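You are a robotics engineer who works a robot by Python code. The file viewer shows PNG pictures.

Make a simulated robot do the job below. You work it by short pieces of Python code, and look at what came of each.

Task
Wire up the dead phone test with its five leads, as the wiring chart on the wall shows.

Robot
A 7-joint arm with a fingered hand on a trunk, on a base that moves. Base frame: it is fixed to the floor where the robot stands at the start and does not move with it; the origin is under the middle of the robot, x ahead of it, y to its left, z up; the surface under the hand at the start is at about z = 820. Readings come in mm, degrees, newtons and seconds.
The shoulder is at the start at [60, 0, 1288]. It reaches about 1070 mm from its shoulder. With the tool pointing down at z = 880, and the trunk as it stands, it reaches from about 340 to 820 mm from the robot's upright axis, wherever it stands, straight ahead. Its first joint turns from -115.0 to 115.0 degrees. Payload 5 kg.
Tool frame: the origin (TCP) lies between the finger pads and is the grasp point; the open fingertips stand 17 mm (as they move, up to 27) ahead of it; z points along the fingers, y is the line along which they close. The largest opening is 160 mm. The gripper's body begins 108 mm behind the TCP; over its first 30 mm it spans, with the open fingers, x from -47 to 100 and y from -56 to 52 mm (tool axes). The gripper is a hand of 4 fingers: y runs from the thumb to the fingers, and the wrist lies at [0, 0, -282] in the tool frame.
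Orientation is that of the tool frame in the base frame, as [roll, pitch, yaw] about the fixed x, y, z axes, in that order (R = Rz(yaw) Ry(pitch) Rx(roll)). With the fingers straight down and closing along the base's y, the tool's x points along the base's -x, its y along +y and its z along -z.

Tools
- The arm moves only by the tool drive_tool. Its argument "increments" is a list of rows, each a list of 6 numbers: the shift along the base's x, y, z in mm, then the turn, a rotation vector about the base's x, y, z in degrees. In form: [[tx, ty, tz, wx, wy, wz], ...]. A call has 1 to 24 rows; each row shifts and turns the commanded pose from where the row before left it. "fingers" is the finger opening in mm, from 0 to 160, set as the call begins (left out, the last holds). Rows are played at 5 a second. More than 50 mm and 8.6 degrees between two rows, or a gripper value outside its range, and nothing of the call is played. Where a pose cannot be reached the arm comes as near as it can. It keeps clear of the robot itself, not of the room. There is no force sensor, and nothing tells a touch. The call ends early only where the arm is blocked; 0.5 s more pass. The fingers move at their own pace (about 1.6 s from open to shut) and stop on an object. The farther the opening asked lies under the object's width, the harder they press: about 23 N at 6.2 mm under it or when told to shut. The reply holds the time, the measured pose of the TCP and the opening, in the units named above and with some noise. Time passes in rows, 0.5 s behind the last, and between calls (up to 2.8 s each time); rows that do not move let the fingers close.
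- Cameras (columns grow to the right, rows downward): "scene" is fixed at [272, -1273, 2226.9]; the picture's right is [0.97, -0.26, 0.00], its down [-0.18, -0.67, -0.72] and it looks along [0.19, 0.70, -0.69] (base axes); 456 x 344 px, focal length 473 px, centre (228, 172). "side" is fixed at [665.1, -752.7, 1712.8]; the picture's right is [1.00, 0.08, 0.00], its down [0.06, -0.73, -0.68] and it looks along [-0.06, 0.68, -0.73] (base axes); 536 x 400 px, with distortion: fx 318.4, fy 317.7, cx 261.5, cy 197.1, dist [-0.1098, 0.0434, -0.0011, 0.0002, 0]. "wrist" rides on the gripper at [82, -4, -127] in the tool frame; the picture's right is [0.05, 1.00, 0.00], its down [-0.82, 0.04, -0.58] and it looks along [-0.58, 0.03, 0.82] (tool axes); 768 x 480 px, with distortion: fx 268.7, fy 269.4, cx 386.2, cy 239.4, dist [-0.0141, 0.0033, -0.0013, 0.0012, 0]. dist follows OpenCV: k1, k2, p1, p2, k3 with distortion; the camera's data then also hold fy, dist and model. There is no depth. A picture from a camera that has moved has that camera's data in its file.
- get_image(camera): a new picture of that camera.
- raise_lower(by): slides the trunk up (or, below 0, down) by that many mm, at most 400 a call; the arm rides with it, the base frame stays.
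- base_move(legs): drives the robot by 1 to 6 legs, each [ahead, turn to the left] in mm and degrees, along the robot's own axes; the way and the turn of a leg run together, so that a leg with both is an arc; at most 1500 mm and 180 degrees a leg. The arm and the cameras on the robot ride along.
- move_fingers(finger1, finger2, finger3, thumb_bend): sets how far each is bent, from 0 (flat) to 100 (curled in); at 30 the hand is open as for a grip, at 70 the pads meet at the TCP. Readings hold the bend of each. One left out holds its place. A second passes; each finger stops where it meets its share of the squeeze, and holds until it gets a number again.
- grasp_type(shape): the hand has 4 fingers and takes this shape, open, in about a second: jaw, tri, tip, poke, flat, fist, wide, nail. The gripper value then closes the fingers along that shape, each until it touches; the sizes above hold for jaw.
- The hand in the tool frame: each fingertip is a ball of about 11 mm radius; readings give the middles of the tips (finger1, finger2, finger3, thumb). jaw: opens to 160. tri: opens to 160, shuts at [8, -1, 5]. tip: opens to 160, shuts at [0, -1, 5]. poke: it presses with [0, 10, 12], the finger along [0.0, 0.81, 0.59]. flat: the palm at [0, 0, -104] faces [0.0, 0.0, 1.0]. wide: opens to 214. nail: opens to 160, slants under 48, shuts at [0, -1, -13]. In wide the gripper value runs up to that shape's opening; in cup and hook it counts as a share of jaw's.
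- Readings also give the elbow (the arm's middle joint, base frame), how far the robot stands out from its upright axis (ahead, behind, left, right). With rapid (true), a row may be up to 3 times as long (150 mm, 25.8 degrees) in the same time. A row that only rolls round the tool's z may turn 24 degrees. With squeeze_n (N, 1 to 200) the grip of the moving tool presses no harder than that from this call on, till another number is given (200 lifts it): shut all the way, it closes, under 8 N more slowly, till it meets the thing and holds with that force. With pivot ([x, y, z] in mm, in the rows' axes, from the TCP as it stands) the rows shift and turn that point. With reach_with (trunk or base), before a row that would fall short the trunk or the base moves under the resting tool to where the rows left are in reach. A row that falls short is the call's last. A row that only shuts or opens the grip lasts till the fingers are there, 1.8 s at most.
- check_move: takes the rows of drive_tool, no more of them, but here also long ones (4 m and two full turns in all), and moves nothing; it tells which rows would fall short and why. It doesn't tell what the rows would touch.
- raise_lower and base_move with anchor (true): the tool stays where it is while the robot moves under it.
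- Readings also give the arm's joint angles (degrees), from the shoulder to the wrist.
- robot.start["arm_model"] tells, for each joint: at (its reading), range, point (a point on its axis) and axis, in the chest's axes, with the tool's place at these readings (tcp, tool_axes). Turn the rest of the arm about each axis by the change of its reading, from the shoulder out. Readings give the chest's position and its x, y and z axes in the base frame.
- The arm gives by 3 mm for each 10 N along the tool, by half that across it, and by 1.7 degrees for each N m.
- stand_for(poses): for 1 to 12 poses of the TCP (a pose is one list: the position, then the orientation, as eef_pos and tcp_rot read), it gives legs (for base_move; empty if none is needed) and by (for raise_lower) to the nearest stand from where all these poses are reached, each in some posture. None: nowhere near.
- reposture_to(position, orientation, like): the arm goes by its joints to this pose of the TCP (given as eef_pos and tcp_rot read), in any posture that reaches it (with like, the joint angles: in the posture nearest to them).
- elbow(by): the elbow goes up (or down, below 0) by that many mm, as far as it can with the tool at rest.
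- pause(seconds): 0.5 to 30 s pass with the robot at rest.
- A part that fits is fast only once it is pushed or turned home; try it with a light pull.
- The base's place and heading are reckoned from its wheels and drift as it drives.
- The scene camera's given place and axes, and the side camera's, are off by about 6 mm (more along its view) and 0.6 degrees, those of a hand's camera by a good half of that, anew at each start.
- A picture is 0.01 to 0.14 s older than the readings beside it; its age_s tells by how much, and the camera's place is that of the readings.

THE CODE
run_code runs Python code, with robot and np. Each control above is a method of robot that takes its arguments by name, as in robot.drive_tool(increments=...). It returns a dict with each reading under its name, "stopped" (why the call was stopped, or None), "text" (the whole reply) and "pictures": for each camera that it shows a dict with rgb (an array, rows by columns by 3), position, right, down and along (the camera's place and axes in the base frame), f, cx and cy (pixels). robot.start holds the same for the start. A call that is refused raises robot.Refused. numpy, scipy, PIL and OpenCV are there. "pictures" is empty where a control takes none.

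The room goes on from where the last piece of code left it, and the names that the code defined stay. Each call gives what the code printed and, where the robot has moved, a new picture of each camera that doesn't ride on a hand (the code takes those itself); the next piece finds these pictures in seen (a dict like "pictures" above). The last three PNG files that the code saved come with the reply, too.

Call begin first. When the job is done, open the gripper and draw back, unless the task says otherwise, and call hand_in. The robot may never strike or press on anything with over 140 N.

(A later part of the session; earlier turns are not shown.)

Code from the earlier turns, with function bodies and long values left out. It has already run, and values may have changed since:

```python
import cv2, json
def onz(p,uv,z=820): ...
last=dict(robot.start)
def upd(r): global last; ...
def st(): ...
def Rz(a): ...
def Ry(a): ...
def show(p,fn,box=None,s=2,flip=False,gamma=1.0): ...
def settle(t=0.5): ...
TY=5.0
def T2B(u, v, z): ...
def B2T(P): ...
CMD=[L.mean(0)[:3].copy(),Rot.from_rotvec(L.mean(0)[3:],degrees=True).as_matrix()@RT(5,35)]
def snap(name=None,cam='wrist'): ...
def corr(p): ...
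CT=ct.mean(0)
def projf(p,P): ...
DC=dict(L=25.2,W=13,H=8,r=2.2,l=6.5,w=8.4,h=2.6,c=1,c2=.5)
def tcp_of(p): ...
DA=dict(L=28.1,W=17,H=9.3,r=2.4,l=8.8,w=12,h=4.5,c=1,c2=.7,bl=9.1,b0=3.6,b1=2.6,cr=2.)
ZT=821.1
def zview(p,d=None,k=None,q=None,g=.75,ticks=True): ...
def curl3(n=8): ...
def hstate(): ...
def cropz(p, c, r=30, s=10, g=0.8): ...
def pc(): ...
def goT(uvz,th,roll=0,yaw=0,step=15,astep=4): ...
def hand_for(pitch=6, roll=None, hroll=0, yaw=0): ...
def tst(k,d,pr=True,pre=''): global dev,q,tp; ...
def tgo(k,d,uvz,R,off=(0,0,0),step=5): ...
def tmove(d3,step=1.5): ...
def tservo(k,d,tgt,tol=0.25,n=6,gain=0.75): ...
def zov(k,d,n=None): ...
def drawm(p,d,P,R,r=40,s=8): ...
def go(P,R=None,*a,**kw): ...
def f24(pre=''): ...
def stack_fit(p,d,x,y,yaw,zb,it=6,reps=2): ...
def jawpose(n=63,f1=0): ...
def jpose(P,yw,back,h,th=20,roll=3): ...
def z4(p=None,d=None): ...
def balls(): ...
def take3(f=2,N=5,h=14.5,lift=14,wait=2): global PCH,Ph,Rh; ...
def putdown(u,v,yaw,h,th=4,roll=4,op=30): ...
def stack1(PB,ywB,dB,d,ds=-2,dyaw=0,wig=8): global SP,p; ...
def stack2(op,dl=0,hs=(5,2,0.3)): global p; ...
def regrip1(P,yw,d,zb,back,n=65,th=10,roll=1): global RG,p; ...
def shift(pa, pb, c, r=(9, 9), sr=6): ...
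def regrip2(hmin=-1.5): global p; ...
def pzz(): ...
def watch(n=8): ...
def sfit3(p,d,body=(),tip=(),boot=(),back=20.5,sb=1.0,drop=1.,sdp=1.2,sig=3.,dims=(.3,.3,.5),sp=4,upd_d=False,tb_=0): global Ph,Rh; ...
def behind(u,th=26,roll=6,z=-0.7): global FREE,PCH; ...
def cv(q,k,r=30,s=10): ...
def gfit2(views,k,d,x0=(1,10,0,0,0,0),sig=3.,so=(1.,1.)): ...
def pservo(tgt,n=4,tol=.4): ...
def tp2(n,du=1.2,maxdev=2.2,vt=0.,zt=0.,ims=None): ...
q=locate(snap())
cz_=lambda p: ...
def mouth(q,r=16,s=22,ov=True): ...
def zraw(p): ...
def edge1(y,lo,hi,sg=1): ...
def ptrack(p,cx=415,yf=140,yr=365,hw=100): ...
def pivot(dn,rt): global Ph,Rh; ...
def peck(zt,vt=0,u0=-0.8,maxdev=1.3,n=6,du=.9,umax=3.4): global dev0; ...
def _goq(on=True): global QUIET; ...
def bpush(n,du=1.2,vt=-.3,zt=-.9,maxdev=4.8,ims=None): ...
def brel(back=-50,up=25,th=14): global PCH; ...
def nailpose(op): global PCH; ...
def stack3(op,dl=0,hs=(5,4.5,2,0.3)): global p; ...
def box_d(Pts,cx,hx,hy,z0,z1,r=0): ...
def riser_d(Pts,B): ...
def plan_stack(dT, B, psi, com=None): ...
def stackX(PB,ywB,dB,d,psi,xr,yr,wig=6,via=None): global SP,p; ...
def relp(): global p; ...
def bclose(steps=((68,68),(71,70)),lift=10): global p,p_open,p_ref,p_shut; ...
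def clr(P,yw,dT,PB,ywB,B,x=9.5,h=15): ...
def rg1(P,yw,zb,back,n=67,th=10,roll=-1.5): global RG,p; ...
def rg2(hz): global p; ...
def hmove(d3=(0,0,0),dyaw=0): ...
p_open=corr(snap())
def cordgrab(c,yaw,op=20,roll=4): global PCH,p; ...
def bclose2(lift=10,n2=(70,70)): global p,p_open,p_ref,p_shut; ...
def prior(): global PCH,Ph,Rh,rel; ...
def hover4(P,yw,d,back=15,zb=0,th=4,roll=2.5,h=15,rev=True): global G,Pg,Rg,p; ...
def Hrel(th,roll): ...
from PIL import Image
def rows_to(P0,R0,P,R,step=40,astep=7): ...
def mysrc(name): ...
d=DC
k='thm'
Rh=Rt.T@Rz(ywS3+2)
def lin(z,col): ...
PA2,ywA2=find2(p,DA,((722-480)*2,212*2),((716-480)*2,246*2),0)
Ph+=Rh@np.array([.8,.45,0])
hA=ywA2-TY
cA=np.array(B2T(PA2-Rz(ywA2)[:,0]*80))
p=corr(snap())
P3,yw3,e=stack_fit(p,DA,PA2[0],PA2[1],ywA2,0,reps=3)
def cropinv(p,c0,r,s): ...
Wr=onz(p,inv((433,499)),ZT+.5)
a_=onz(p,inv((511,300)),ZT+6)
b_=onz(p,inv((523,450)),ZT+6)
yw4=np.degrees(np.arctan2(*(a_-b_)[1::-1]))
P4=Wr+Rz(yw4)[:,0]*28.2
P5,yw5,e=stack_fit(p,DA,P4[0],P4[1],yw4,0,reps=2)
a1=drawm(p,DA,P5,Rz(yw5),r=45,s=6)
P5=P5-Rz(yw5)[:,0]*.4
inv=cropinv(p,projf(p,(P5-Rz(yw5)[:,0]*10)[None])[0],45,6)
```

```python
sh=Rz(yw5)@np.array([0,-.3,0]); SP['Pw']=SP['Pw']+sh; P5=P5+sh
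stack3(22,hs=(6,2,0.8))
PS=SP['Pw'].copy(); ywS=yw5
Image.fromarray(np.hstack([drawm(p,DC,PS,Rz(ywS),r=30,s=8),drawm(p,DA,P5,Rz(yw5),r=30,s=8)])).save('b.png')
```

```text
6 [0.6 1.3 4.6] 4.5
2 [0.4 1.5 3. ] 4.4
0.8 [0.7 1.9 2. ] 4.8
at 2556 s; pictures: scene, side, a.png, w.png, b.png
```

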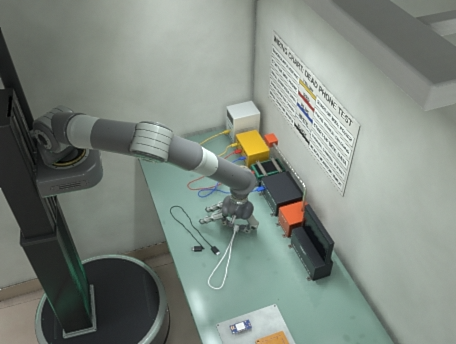

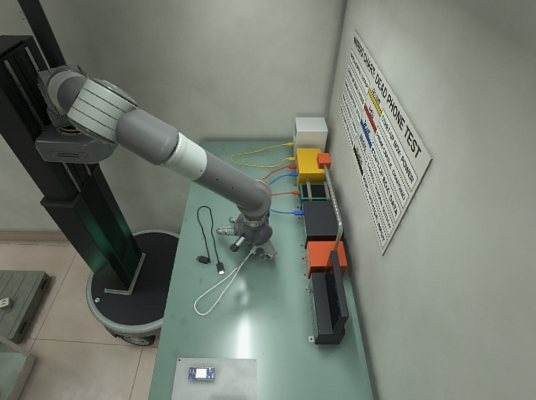

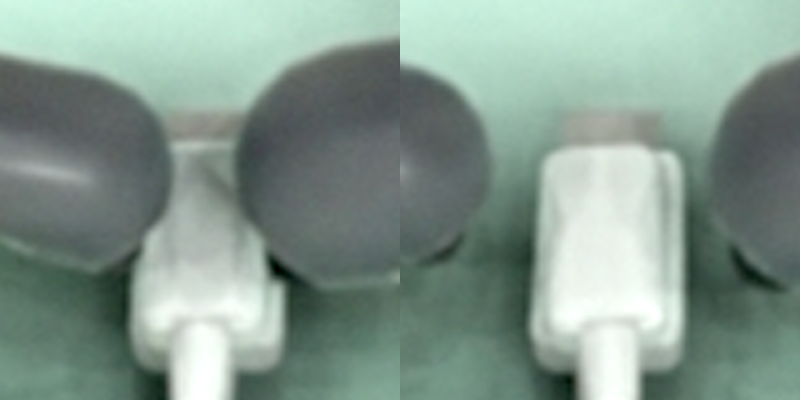

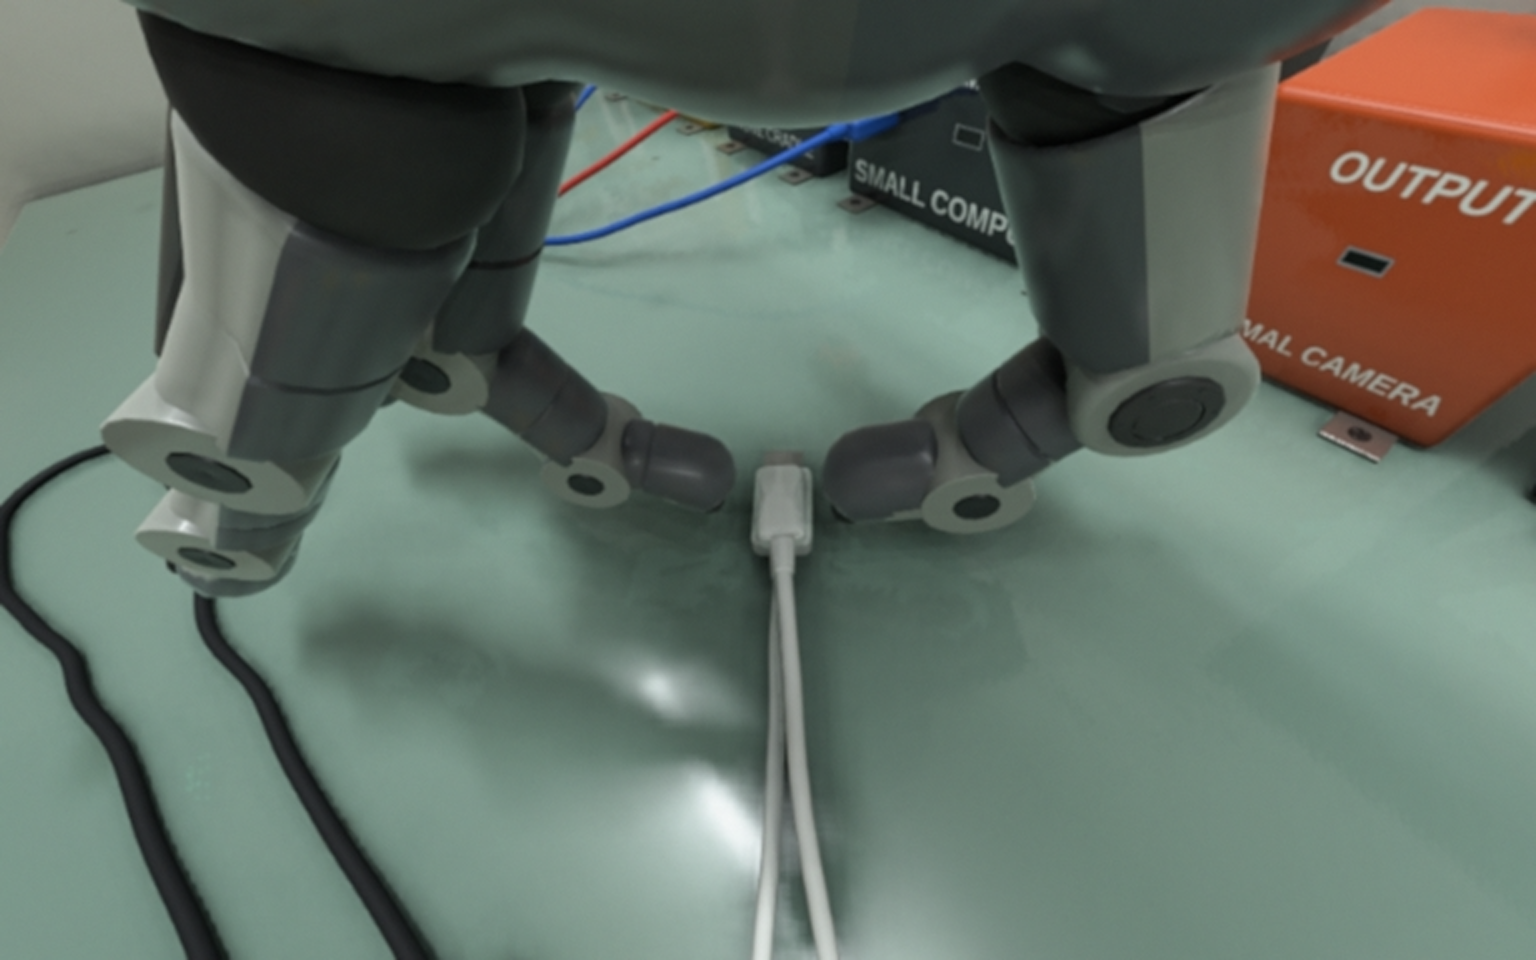

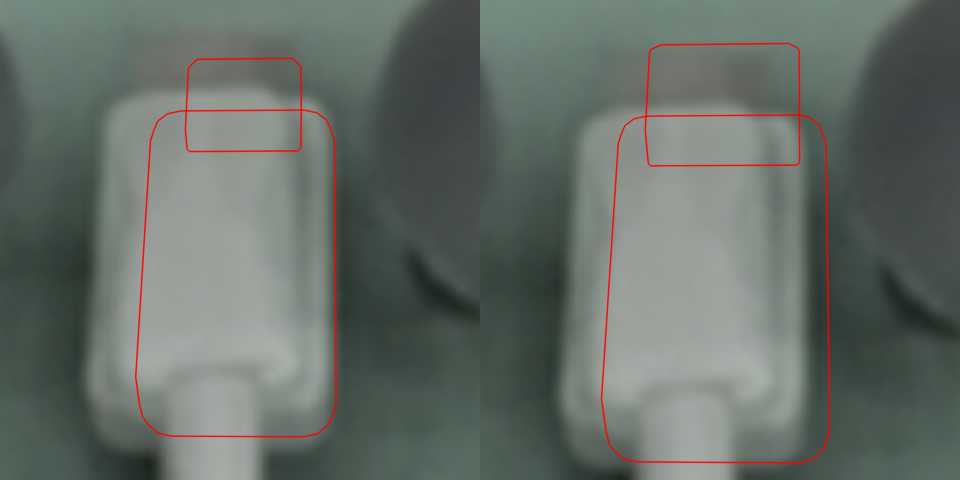

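```python
ZC=np.array([378,248])
PS=PS+Rz(ywS)@np.array([0.9,2.0,0]); ywS+=0.7
go(CMD[0]+[0,0,40],CMD[1],step=8); jawpose(66)
p=corr(snap()); off=tcp_of(p)[0]-CMD[0]
Pg,Rg=jpose(PS,ywS,32.5,16,10,-0.5); go(Pg-off+[0,0,10],Rg,step=8); go(Pg-off,Rg,step=4); settle(); p=corr(snap()); off=tcp_of(p)[0]-CMD[0]; print(off)
RG=dict(P=PS,yw=ywS,back=32.5,th=10,roll=-0.5,off=off,zb=8.6)
curl3(4); upd(robot.move_fingers(finger2=67,thumb_bend=67)); f24(); relp()
Pt,Rt=tcp_of(p); Rh=Rt.T@Rz(ywS); Ph=Rt.T@(PS-Pt)
Image.fromarray(np.hstack([zview(p),zview(p,d)])).save('a.png'); st()
```

```text
z [595.2, -171.8, 873.4] w 137.2 [0.0, 66.0, 100.0, 65.0] [[29.8, 125.9, -17.0], [-0.7, 19.0, 6.4], [-29.9, -25.1, -52.1], [0.3, -21.3, 3.7]]
[2.45 0.65 3.48]
curl3 1  z [582.5, -190.2, 856.0] w 137.2 [0.0, 66.0, 100.0, 65.0] [[29.8, 125.9, -17.0], [-0.7, 19.0, 6.4], [-29.8, -24.3, -52.7], [0.3, -21.3, 3.7]]
 2573.9 [0.0, 67.0, 100.0, 67.0] [-0.3 17.1  5.6] [ -0.4 -19.5   3.8] gap 12.6
pinch rel shoulder [-33.6   0.8  18.7]
t 2573.9 pos [582.5, -190.2, 856.0] rot [-179.8, 9.5, -123.9] w 135.1 J [56.4, 67.0, 41.2, 98.8, -65.9, 39.9, -143.3] elb [285.6, -291.0, 1416.2] chest [0.1, -0.1, 1291.0]
at 2574 s; pictures: scene, side, a.png
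```

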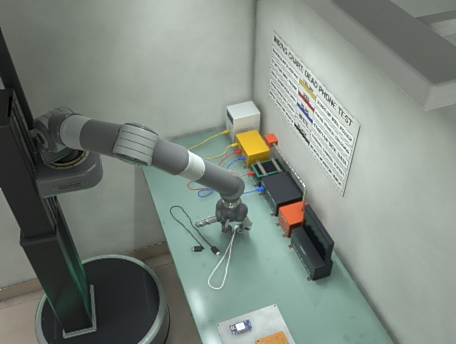

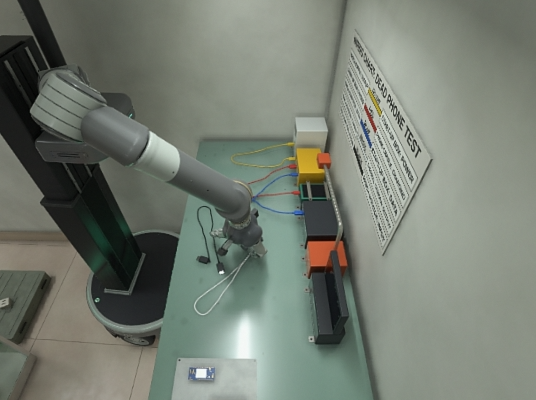

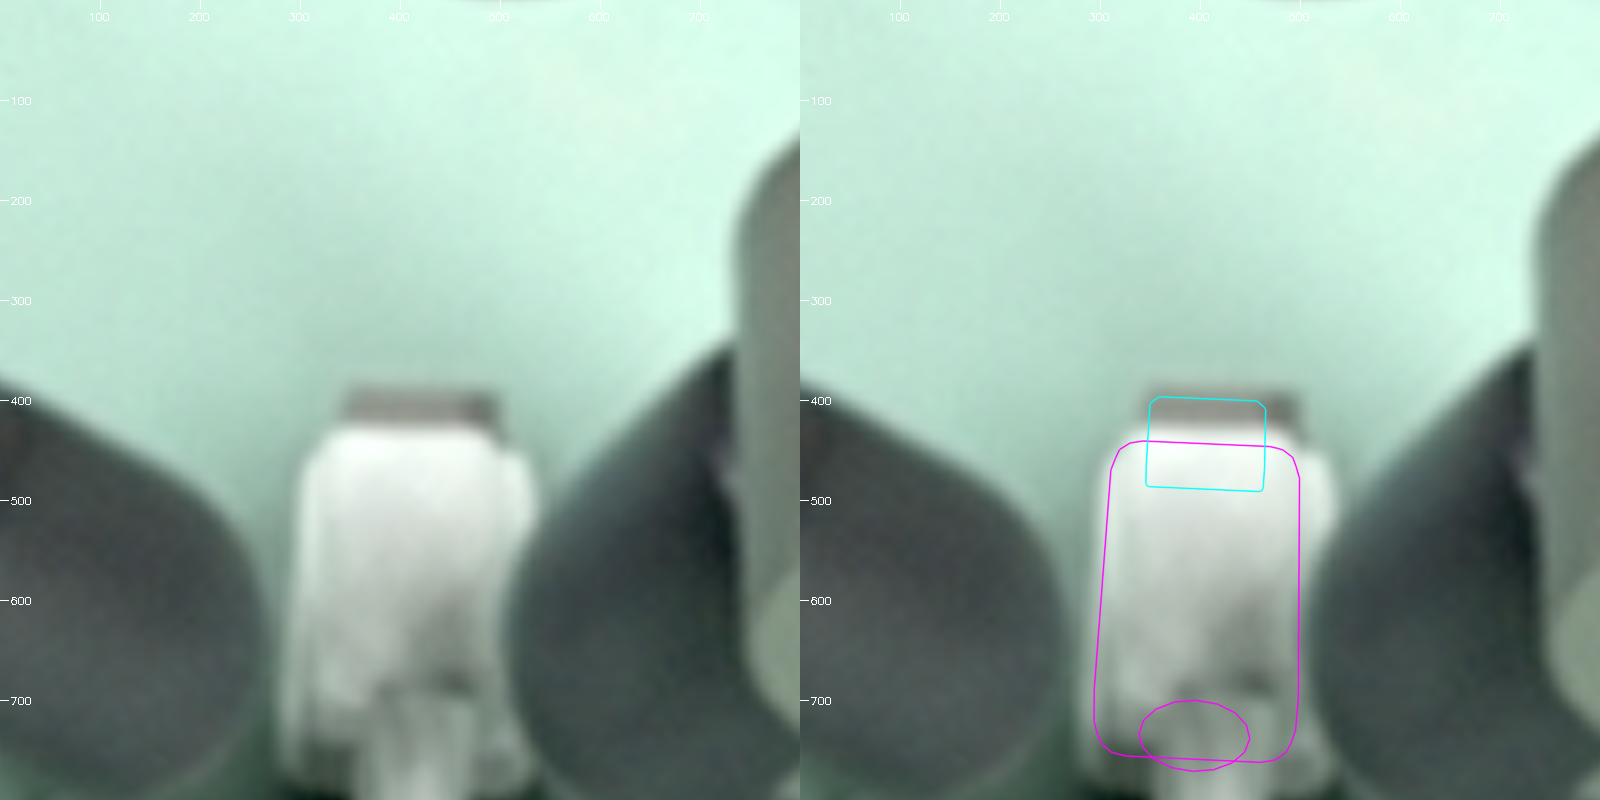

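```python
RG['P']=PS+Rz(ywS)@np.array([1.0,0,0]); RG['yw']=ywS+2.3
rg2(13.2)
print([round((settle(),pzz())[1],1) for i in range(3)])
Pt,Rt=tcp_of(p); Rh=Rt.T@Rz(RG['yw']); Ph=Rt.T@(RG['P']-Pt)
Image.fromarray(np.hstack([zview(p),zview(p,d)])).save('a.png'); st()
```

```text
pinch rel shoulder [-32.    0.2   7.6]
z 13.3
pinch rel shoulder [-32.4  -0.2   2.4]
 2582.1 [0.0, 67.0, 100.0, 67.0] [-0.3 17.1  5.6] [ -0.4 -19.5   3.8] gap 12.6
[np.float64(13.3), np.float64(13.3), np.float64(13.3)]
t 2583.7 pos [584.2, -189.9, 839.0] rot [180.0, 9.6, -121.6] w 135.0 J [55.5, 69.2, 40.6, 96.8, -66.4, 40.0, -145.9] elb [292.5, -292.5, 1400.5] chest [0.1, -0.1, 1291.0]
at 2584 s; pictures: scene, side, a.png
```

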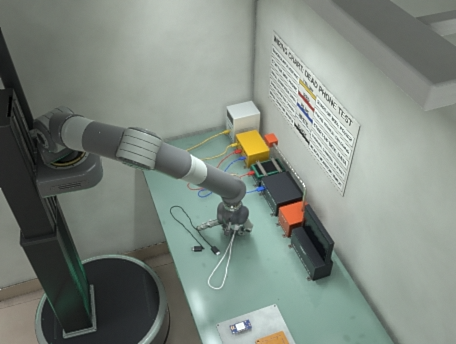

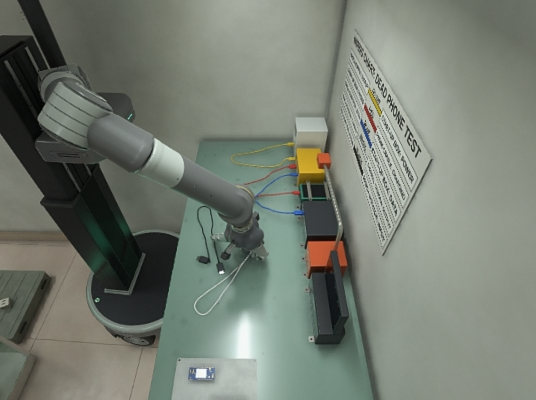

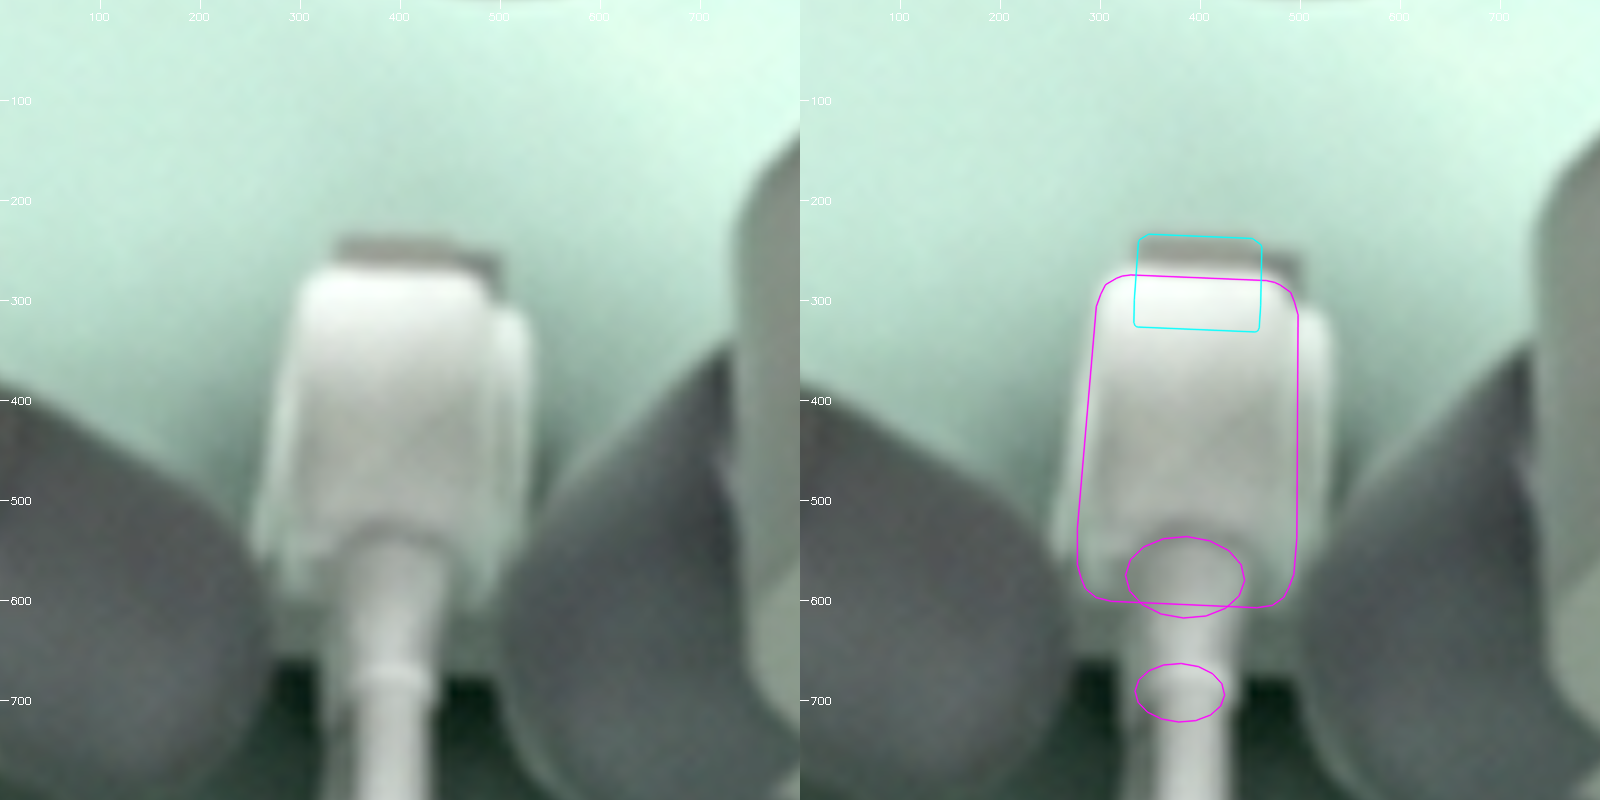

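```python
def fe(p,x0=360,x1=420,lo=200,hi=310):
    L=zraw(p).sum(2); return round(edge1(L[:,x0:x1].mean(1),lo,hi,1),1)
print('start',fe(p),CMD[0][2])
for i in range(5):
    go(CMD[0]-[0,0,.6],CMD[1],step=1); settle(); p=corr(snap()); Pt,Rt=tcp_of(p)
    print('cmd %.1f'%((CMD[0]+CMD[1]@pc())[2]-ZT),'eef %.1f'%pzz(),'cam %.1f'%((Pt+Rt@pc())[2]-ZT),'edge',fe(p),last['fingertips'][1],last['fingertips'][3])
Image.fromarray(zview(p)).save('a.png')
```

```text
start 270.2 836.8701534742191
cmd 10.7 eef 13.7 cam 14.7 edge 271.8 [-0.3, 17.1, 5.6] [-0.2, -17.9, 3.5]
cmd 9.6 eef 12.8 cam 13.2 edge 266.2 [-0.3, 17.1, 5.6] [0.6, -18.8, 4.4]
cmd 9.0 eef 12.6 cam 13.0 edge 263.0 [-0.3, 16.1, 5.6] [0.5, -19.6, 4.5]
go err [5.53 1.77 5.03] [-0.23  0.38  0.29]
cmd 9.0 eef 14.0 cam 13.4 edge 257.1 [-0.2, 17.2, 5.9] [0.5, -20.2, 2.9]
go err [ 6.03 -0.93  5.93] [-0.28  0.3   0.08]
cmd 8.1 eef 12.5 cam 12.9 edge 253.6 [-0.7, 15.5, 5.9] [0.0, -22.7, 3.8]
at 2589 s; pictures: scene, side, a.png
```

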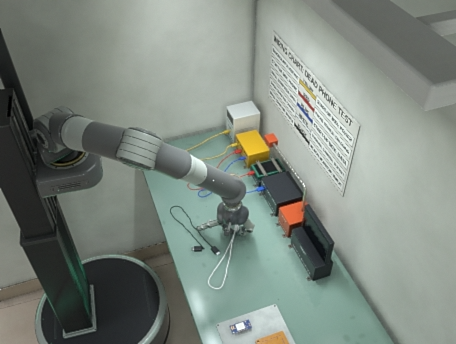

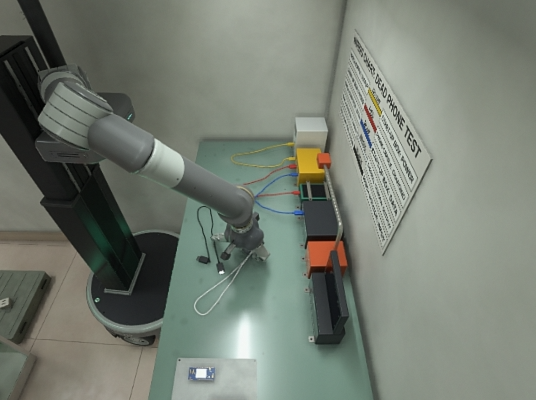

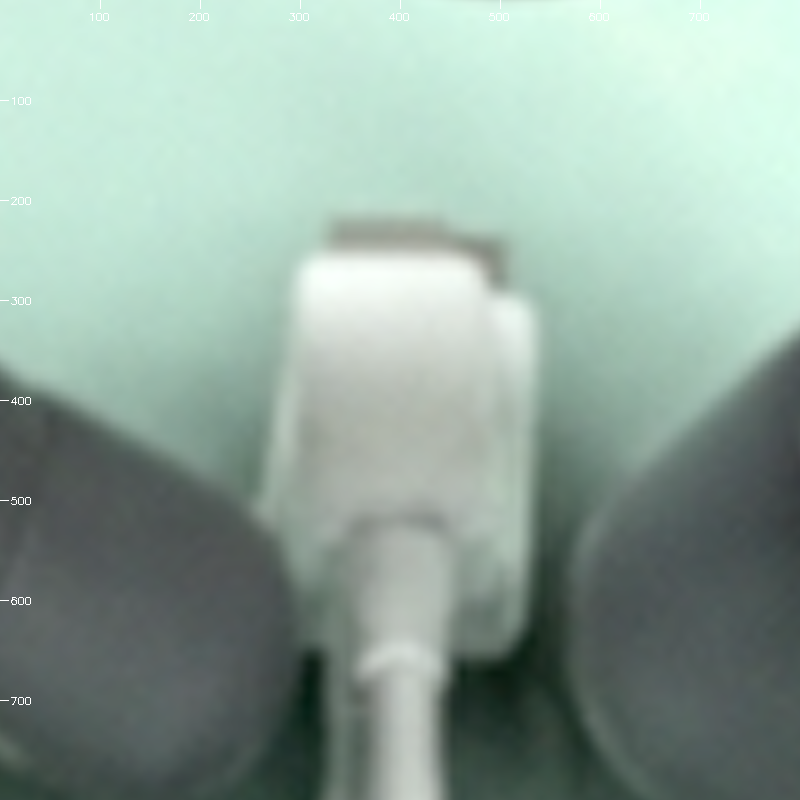

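```python
go(CMD[0]+[0,0,2.4],CMD[1],step=1); settle(); upd(robot.move_fingers(finger2=67,thumb_bend=67)); settle(); f24()
p=corr(snap()); Pt,Rt=tcp_of(p); print('cmd %.1f'%((CMD[0]+CMD[1]@pc())[2]-ZT),'eef %.1f'%pzz(),'cam %.1f'%((Pt+Rt@pc())[2]-ZT),'edge',fe(p))
Image.fromarray(zview(p)).save('a.png')
```

```text
2592.8 [0.0, 67.0, 100.0, 68.0] [ 0.1 16.   6.4] [ -0.1 -17.9   5.4] gap 9.9
cmd 9.4 eef 15.4 cam 14.9 edge 265.8
at 2593 s; pictures: scene, side, a.png
```

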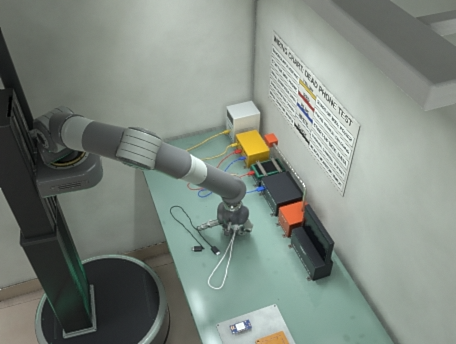

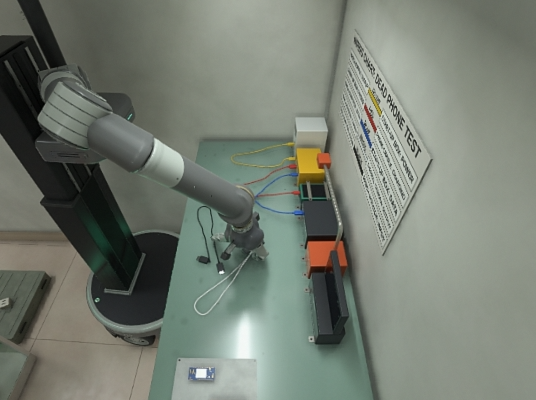

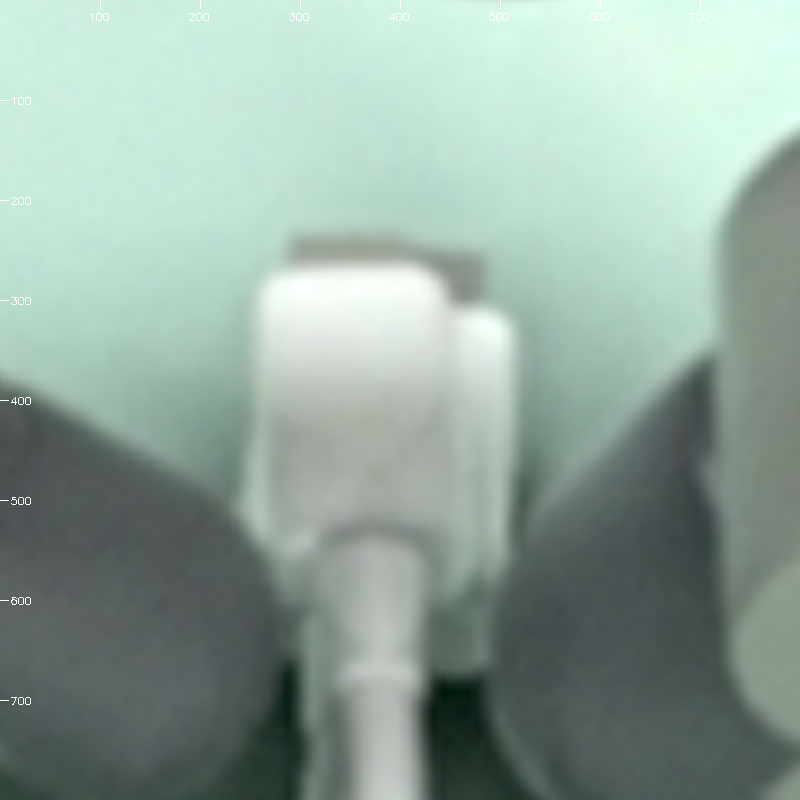

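```python
hmove((0,0.3,1.0),dyaw=3.5); RG['yw']+=3.5
upd(robot.move_fingers(finger2=66,thumb_bend=66)); f24(); upd(robot.move_fingers(finger2=67,thumb_bend=67)); settle(); f24()
p=corr(snap()); Pt,Rt=tcp_of(p); print('cmdz %.1f'%CMD[0][2],'eef %.1f'%pzz(),'cam %.1f'%((Pt+Rt@pc())[2]-ZT),'edge',fe(p))
Image.fromarray(zview(p)).save('a.png')
```

```text
2595.3 [0.0, 66.0, 100.0, 65.0] [ 0.6 17.7  5.9] [ -0.7 -21.4   4. ] gap 15.2
 2596.7 [0.0, 67.0, 100.0, 66.0] [ 0.  16.7  6.3] [ -0.1 -19.    4.6] gap 11.7
cmdz 837.3 eef 14.0 cam 14.0 edge 266.4
at 2597 s; pictures: scene, side, a.png
```

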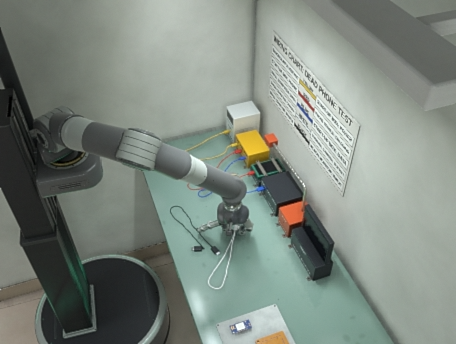

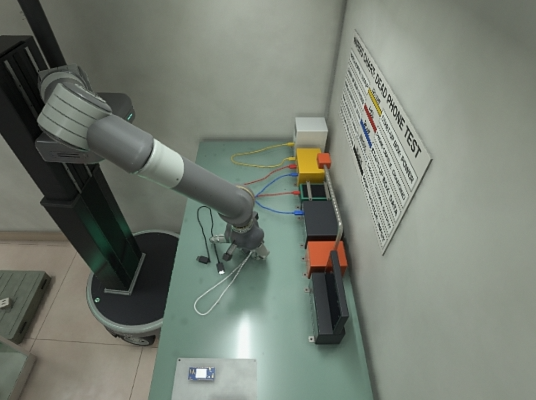

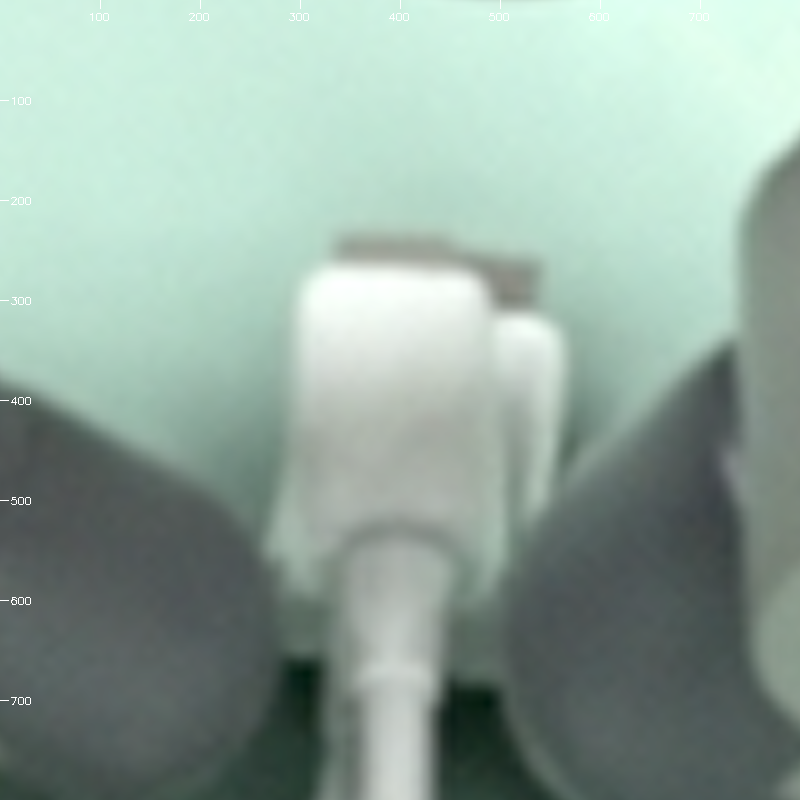

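```python
bclose2()
```

```text
2597.6 [0.0, 69.0, 100.0, 68.0] [-0.4 12.9  5.8] [ -0.2 -14.8   4.2] gap 3.7
(12.9 5.8|-14.8 4.2) (12.9 5.8|-14.8 4.2) [0.0, 69.0, 100.0, 68.0]
 2599.9 [0.0, 69.0, 100.0, 70.0] [ 0.9 12.3  7. ] [  0.5 -13.1   5.1] gap 1.5
(12.3 7.0|-13.1 5.1) (12.3 7.0|-13.1 5.1) (12.3 7.0|-13.1 5.1) (12.3 7.0|-13.1 5.1) (12.3 7.0|-13.1 5.1) (12.3 7.0|-13.1 5.1) (12.3 7.0|-13.1 5.1) [0.0, 69.0, 100.0, 70.0]
 2609.0 [0.0, 69.0, 100.0, 70.0] [ 0.9 12.3  7. ] [  0.5 -13.1   5.1] gap 1.5
at 2609 s; pictures: scene, side, b.png, a.png
```

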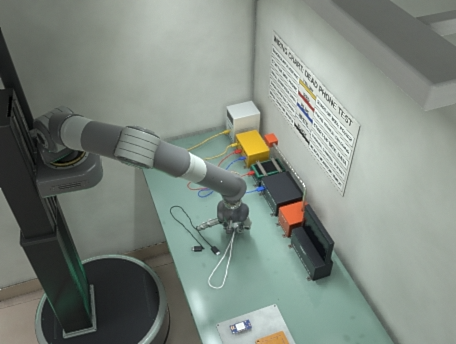

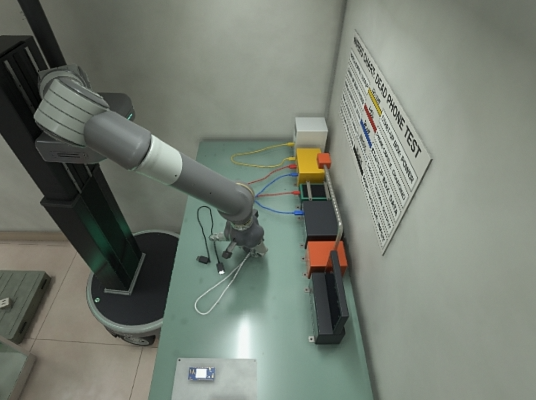

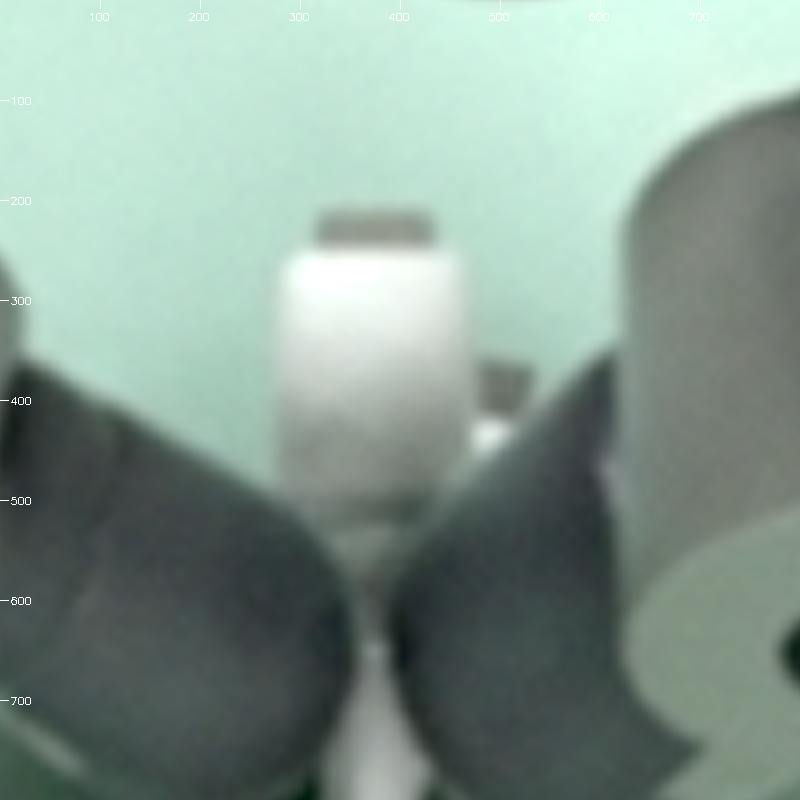

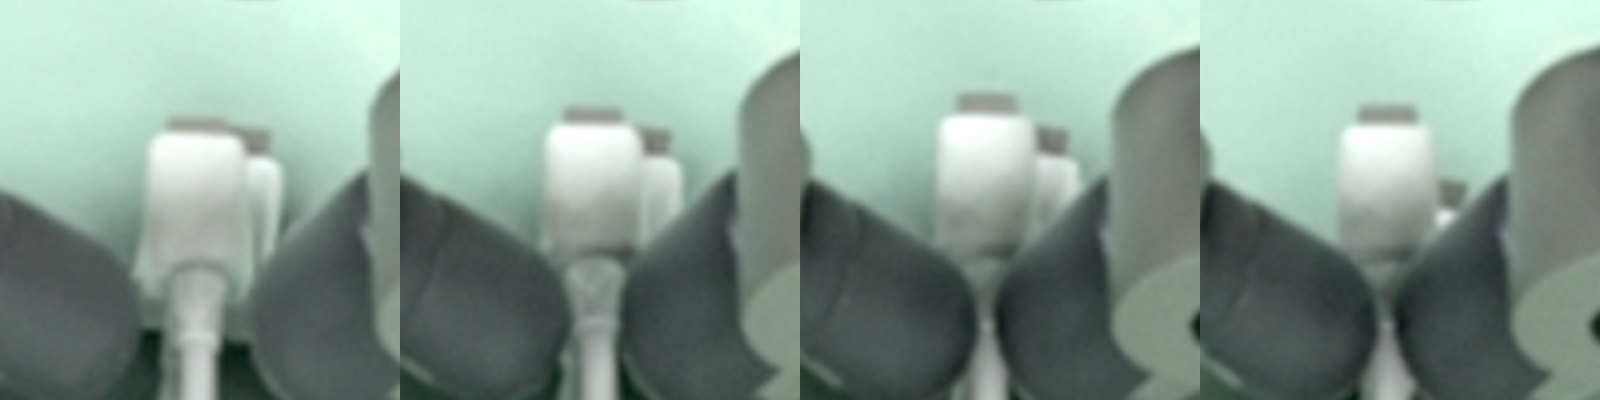

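```python
Pt,Rt=tcp_of(p_open); Rh=Rt.T@Rz(RG['yw']+.7); rel=np.array([-34,0,1.3]); PCH=pc(); Ph=PCH-Rh@rel; hstate()
go(CMD[0]+[0,0,15],CMD[1],step=4); go(CMD[0]+T2B(22,-18,15),CMD[1],step=5); settle(2); f24(); p=p_ref=corr(snap())
def wedges(p,cx=378,ys=(300,340,380,420),y_tip=(190,240),y_body=(230,285),hw=100):
    z_=zraw(p); L_=z_.sum(2)/3; c_=z_[...,1]-z_[...,0]; body=[]; tip=[]
    for y in ys:
        row=c_[y-10:y+10].mean(0); body+=[(edge1(row,cx-hw-35,cx-hw+35,-1),y),(edge1(row,cx+hw-35,cx+hw+35,1),y)]
    for x in (cx-35,cx,cx+35):
        col=L_[:,x-10:x+10].mean(1); tip.append((x,edge1(col,*y_tip,-1))); body.append((x,edge1(col,*y_body,1)))
    ym=int((tip[1][1]+body[-2][1])/2); row=L_[ym-5:ym+5].mean(0)
    tip+=[(edge1(row,cx-hw,cx-30,-1),ym),(edge1(row,cx+30,cx+hw,1),ym)]
    print(np.round(body).tolist(),np.round(tip).tolist()); return body,tip
body,tip=wedges(p,375)
sfit3(p,d,body=body,tip=tip,back=34.2,sb=1,drop=1.3,sdp=.7,sp=2.5)
Image.fromarray(np.hstack([zview(p),zview(p,d)])).save('a.png')
```

```text
shoulder rel pinch [34.   0.  -1.3] hand tilt,roll,yaw rel plug [ 9.51 -0.34 -0.42]
 2613.7 [0.0, 69.0, 100.0, 70.0] [ 0.9 12.3  7. ] [  0.5 -13.1   5.1] gap 1.5
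[[279.0, 300.0], [472.0, 300.0], [277.0, 340.0], [472.0, 340.0], [277.0, 380.0], [474.0, 380.0], [273.0, 420.0], [476.0, 420.0], [340.0, 250.0], [375.0, 250.0], [410.0, 250.0]] [[340.0, 213.0], [375.0, 213.0], [410.0, 212.0], [317.0, 231.0], [434.0, 231.0]]
res [-1. -0. -0. -1. -2. -1. -0. -0.  1.  1.  1. -1. -1. -0. -3. -3.] sd [0.75 0.11 0.61 2.77 0.97 0.53] dims [12.8, 7.78, 24.7]
shoulder rel pinch [35.69 -0.25 -0.91] hand tilt,roll,yaw rel plug [ 9.6   1.7  -1.74]
at 2614 s; pictures: scene, side, a.png
```

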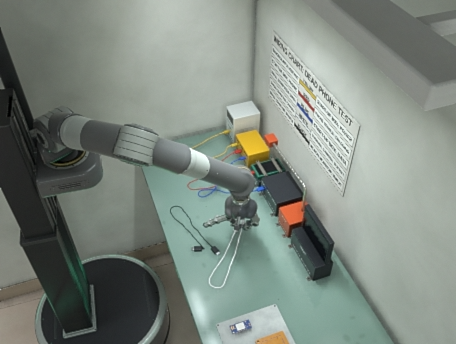

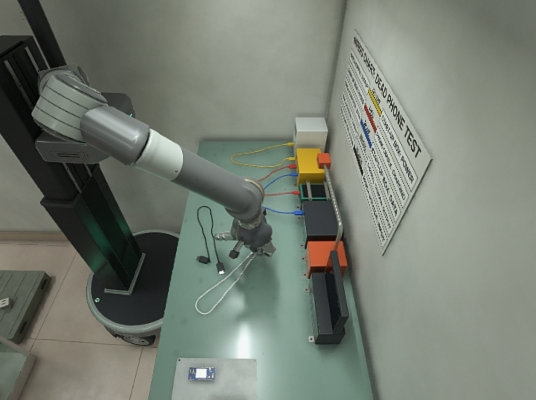

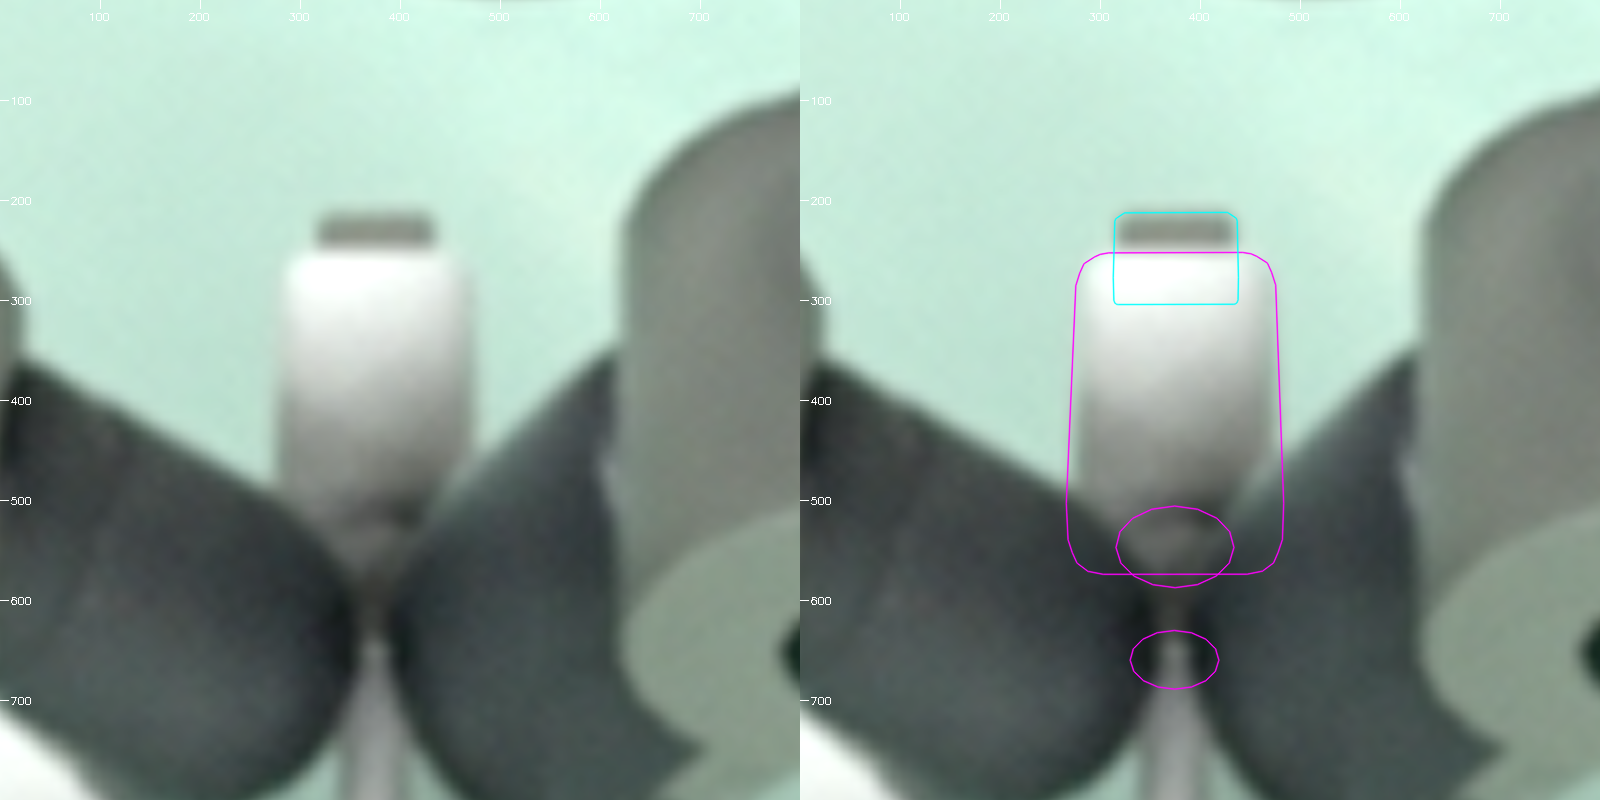

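```python
def rayshift(s,up=0):
    # move the plug model s mm along the camera ray (minus: toward the camera), and pitch it nose-up by 'up' degrees about its shoulder
    global Ph,Rh
    r=Ph+Rh[:,2]*d['H']/2-CT; r/=np.linalg.norm(r); Ph=Ph+s*r; Rh=Rh@Ry(-up)
rayshift(-1.0,2); hstate()
TK=dict(cx=376,yf=275,yr=505,hw=98); T0=ptrack(p_ref,**TK); print(T0)
goT((635,-262,872),10,-.5,30,step=8,astep=3); goT((655,-283,874),10,-.5,0,step=8,astep=3); settle(); f24()
RI=hand_for(pitch=0.5,roll=0); tgo(k,d,[-32,0,4],RI,step=8); tgo(k,d,[-24,0,-3],RI); tst(k,d); st()
print(ptrack(q,**TK)-T0)
Image.fromarray(zov(k,d)).save('a.png')
```

```text
shoulder rel pinch [34.9  -0.25 -1.49] hand tilt,roll,yaw rel plug [ 7.6   1.63 -1.8 ]
[371.1 155.5 249.9 491.9]
 2618.8 [0.0, 69.0, 100.0, 70.0] [ 0.9 12.3  7. ] [  0.5 -13.1   5.1] gap 1.5
 tip [-19.6    0.56   0.29] dev [4.4  0.56 3.29] rpy [ 0.3 -0.5  0.6] f3 28.1 n 10 [0.9, 12.3, 7.0] [0.5, -13.1, 5.1]
t 2621.8 pos [707.3, -222.0, 873.6] rot [178.1, 8.0, -176.5] w 128.6 J [42.2, 70.5, 34.9, 75.3, -55.8, 46.9, -102.2] elb [353.7, -236.9, 1390.3] chest [0.0, -0.0, 1294.1]
[10.7 40.6  7.5  0.3]
at 2622 s; pictures: scene, side, a.png
```

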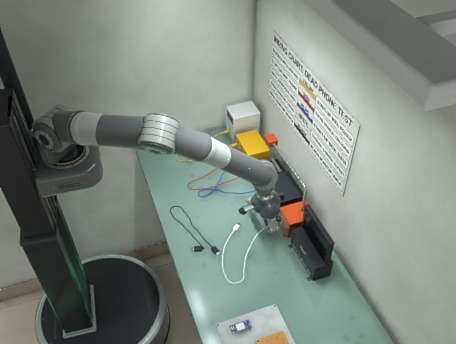

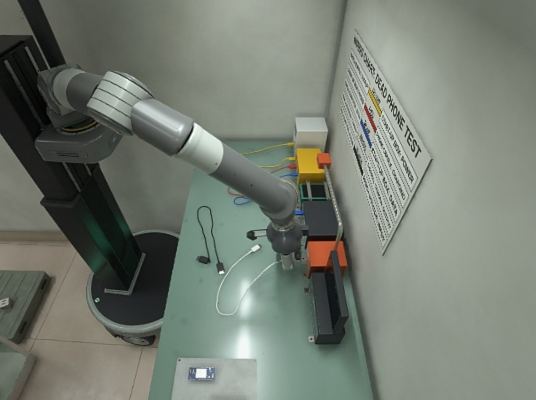

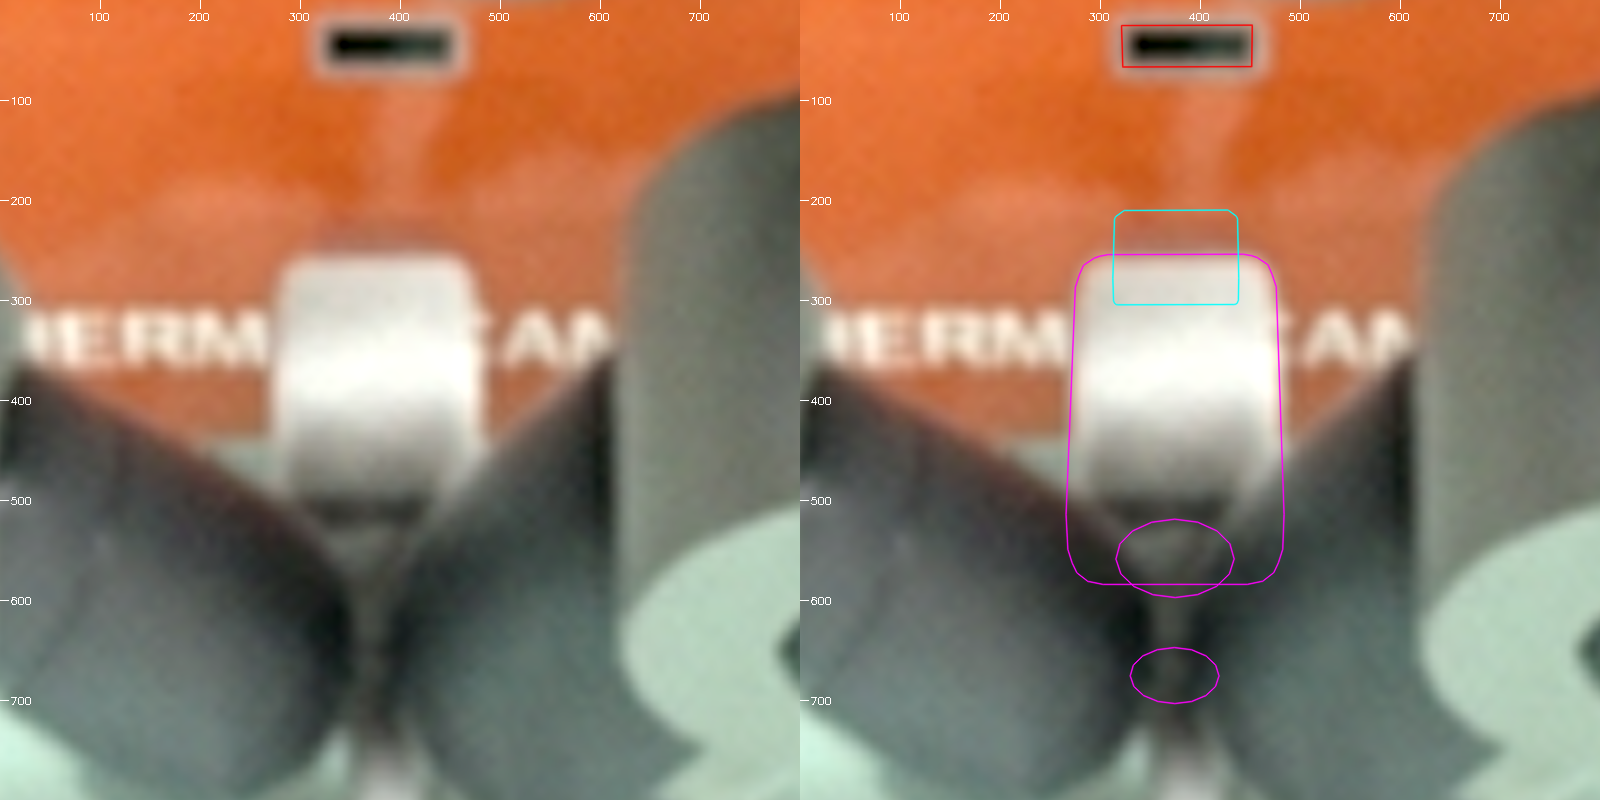

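```python
tgo(k,d,[-7,0,-5.5],RI,off=dev); tst(k,d); tservo(k,d,[-3.3,0,-5.5],n=3); dev0=dev.copy(); T0=ptrack(q,**TK); print(T0)
peck(-5.5,u0=-1.8,maxdev=0.85,n=9,du=.55,umax=2.4); f24()
a1=mouth(q); tmove([-3.5,0,0]); tst(k,d); print(ptrack(q,**TK)-T0)
Image.fromarray(np.hstack([a1,mouth(q)])).save('a.png')
```

```text
tip [-7.58  0.92 -5.71] dev [3.82 1.48 3.08] rpy [ 0.3 -0.5  0.6] f3 14.7 n 13 [0.9, 12.3, 7.0] [0.5, -13.1, 5.1]
servo 2 tip [-3.78  0.15 -5.71] dev [3.43 1.23 3.82] rpy [ 0.3 -0.5  0.6] f3 11.2 n 11 [0.9, 12.3, 7.0] [0.5, -13.1, 5.1]
[375.2 203.4 258.1 493.7]
start [-0.61  0.06 -5.71] [-0.6 -0.4  0.1  0.8]
   tip [-1.75 -0.76 -6.08] dev [-1.  -0.7 -0.6] trk [-0.8 -0.1  0.1  0.9] gap 5.71
 2633.4 [0.0, 69.0, 100.0, 70.0] [ 0.9 12.3  7. ] [  0.8 -11.6   5.5] gap -0.1
 tip [-4.75 -0.76 -5.39] dev [4.14 0.44 4.09] rpy [ 0.3 -0.5  0.6] f3 12.2 n 11 [0.9, 12.3, 7.0] [0.8, -11.6, 5.5]
[-0.7 -0.7  0.2  0.3]
at 2635 s; pictures: scene, side, a.png
```

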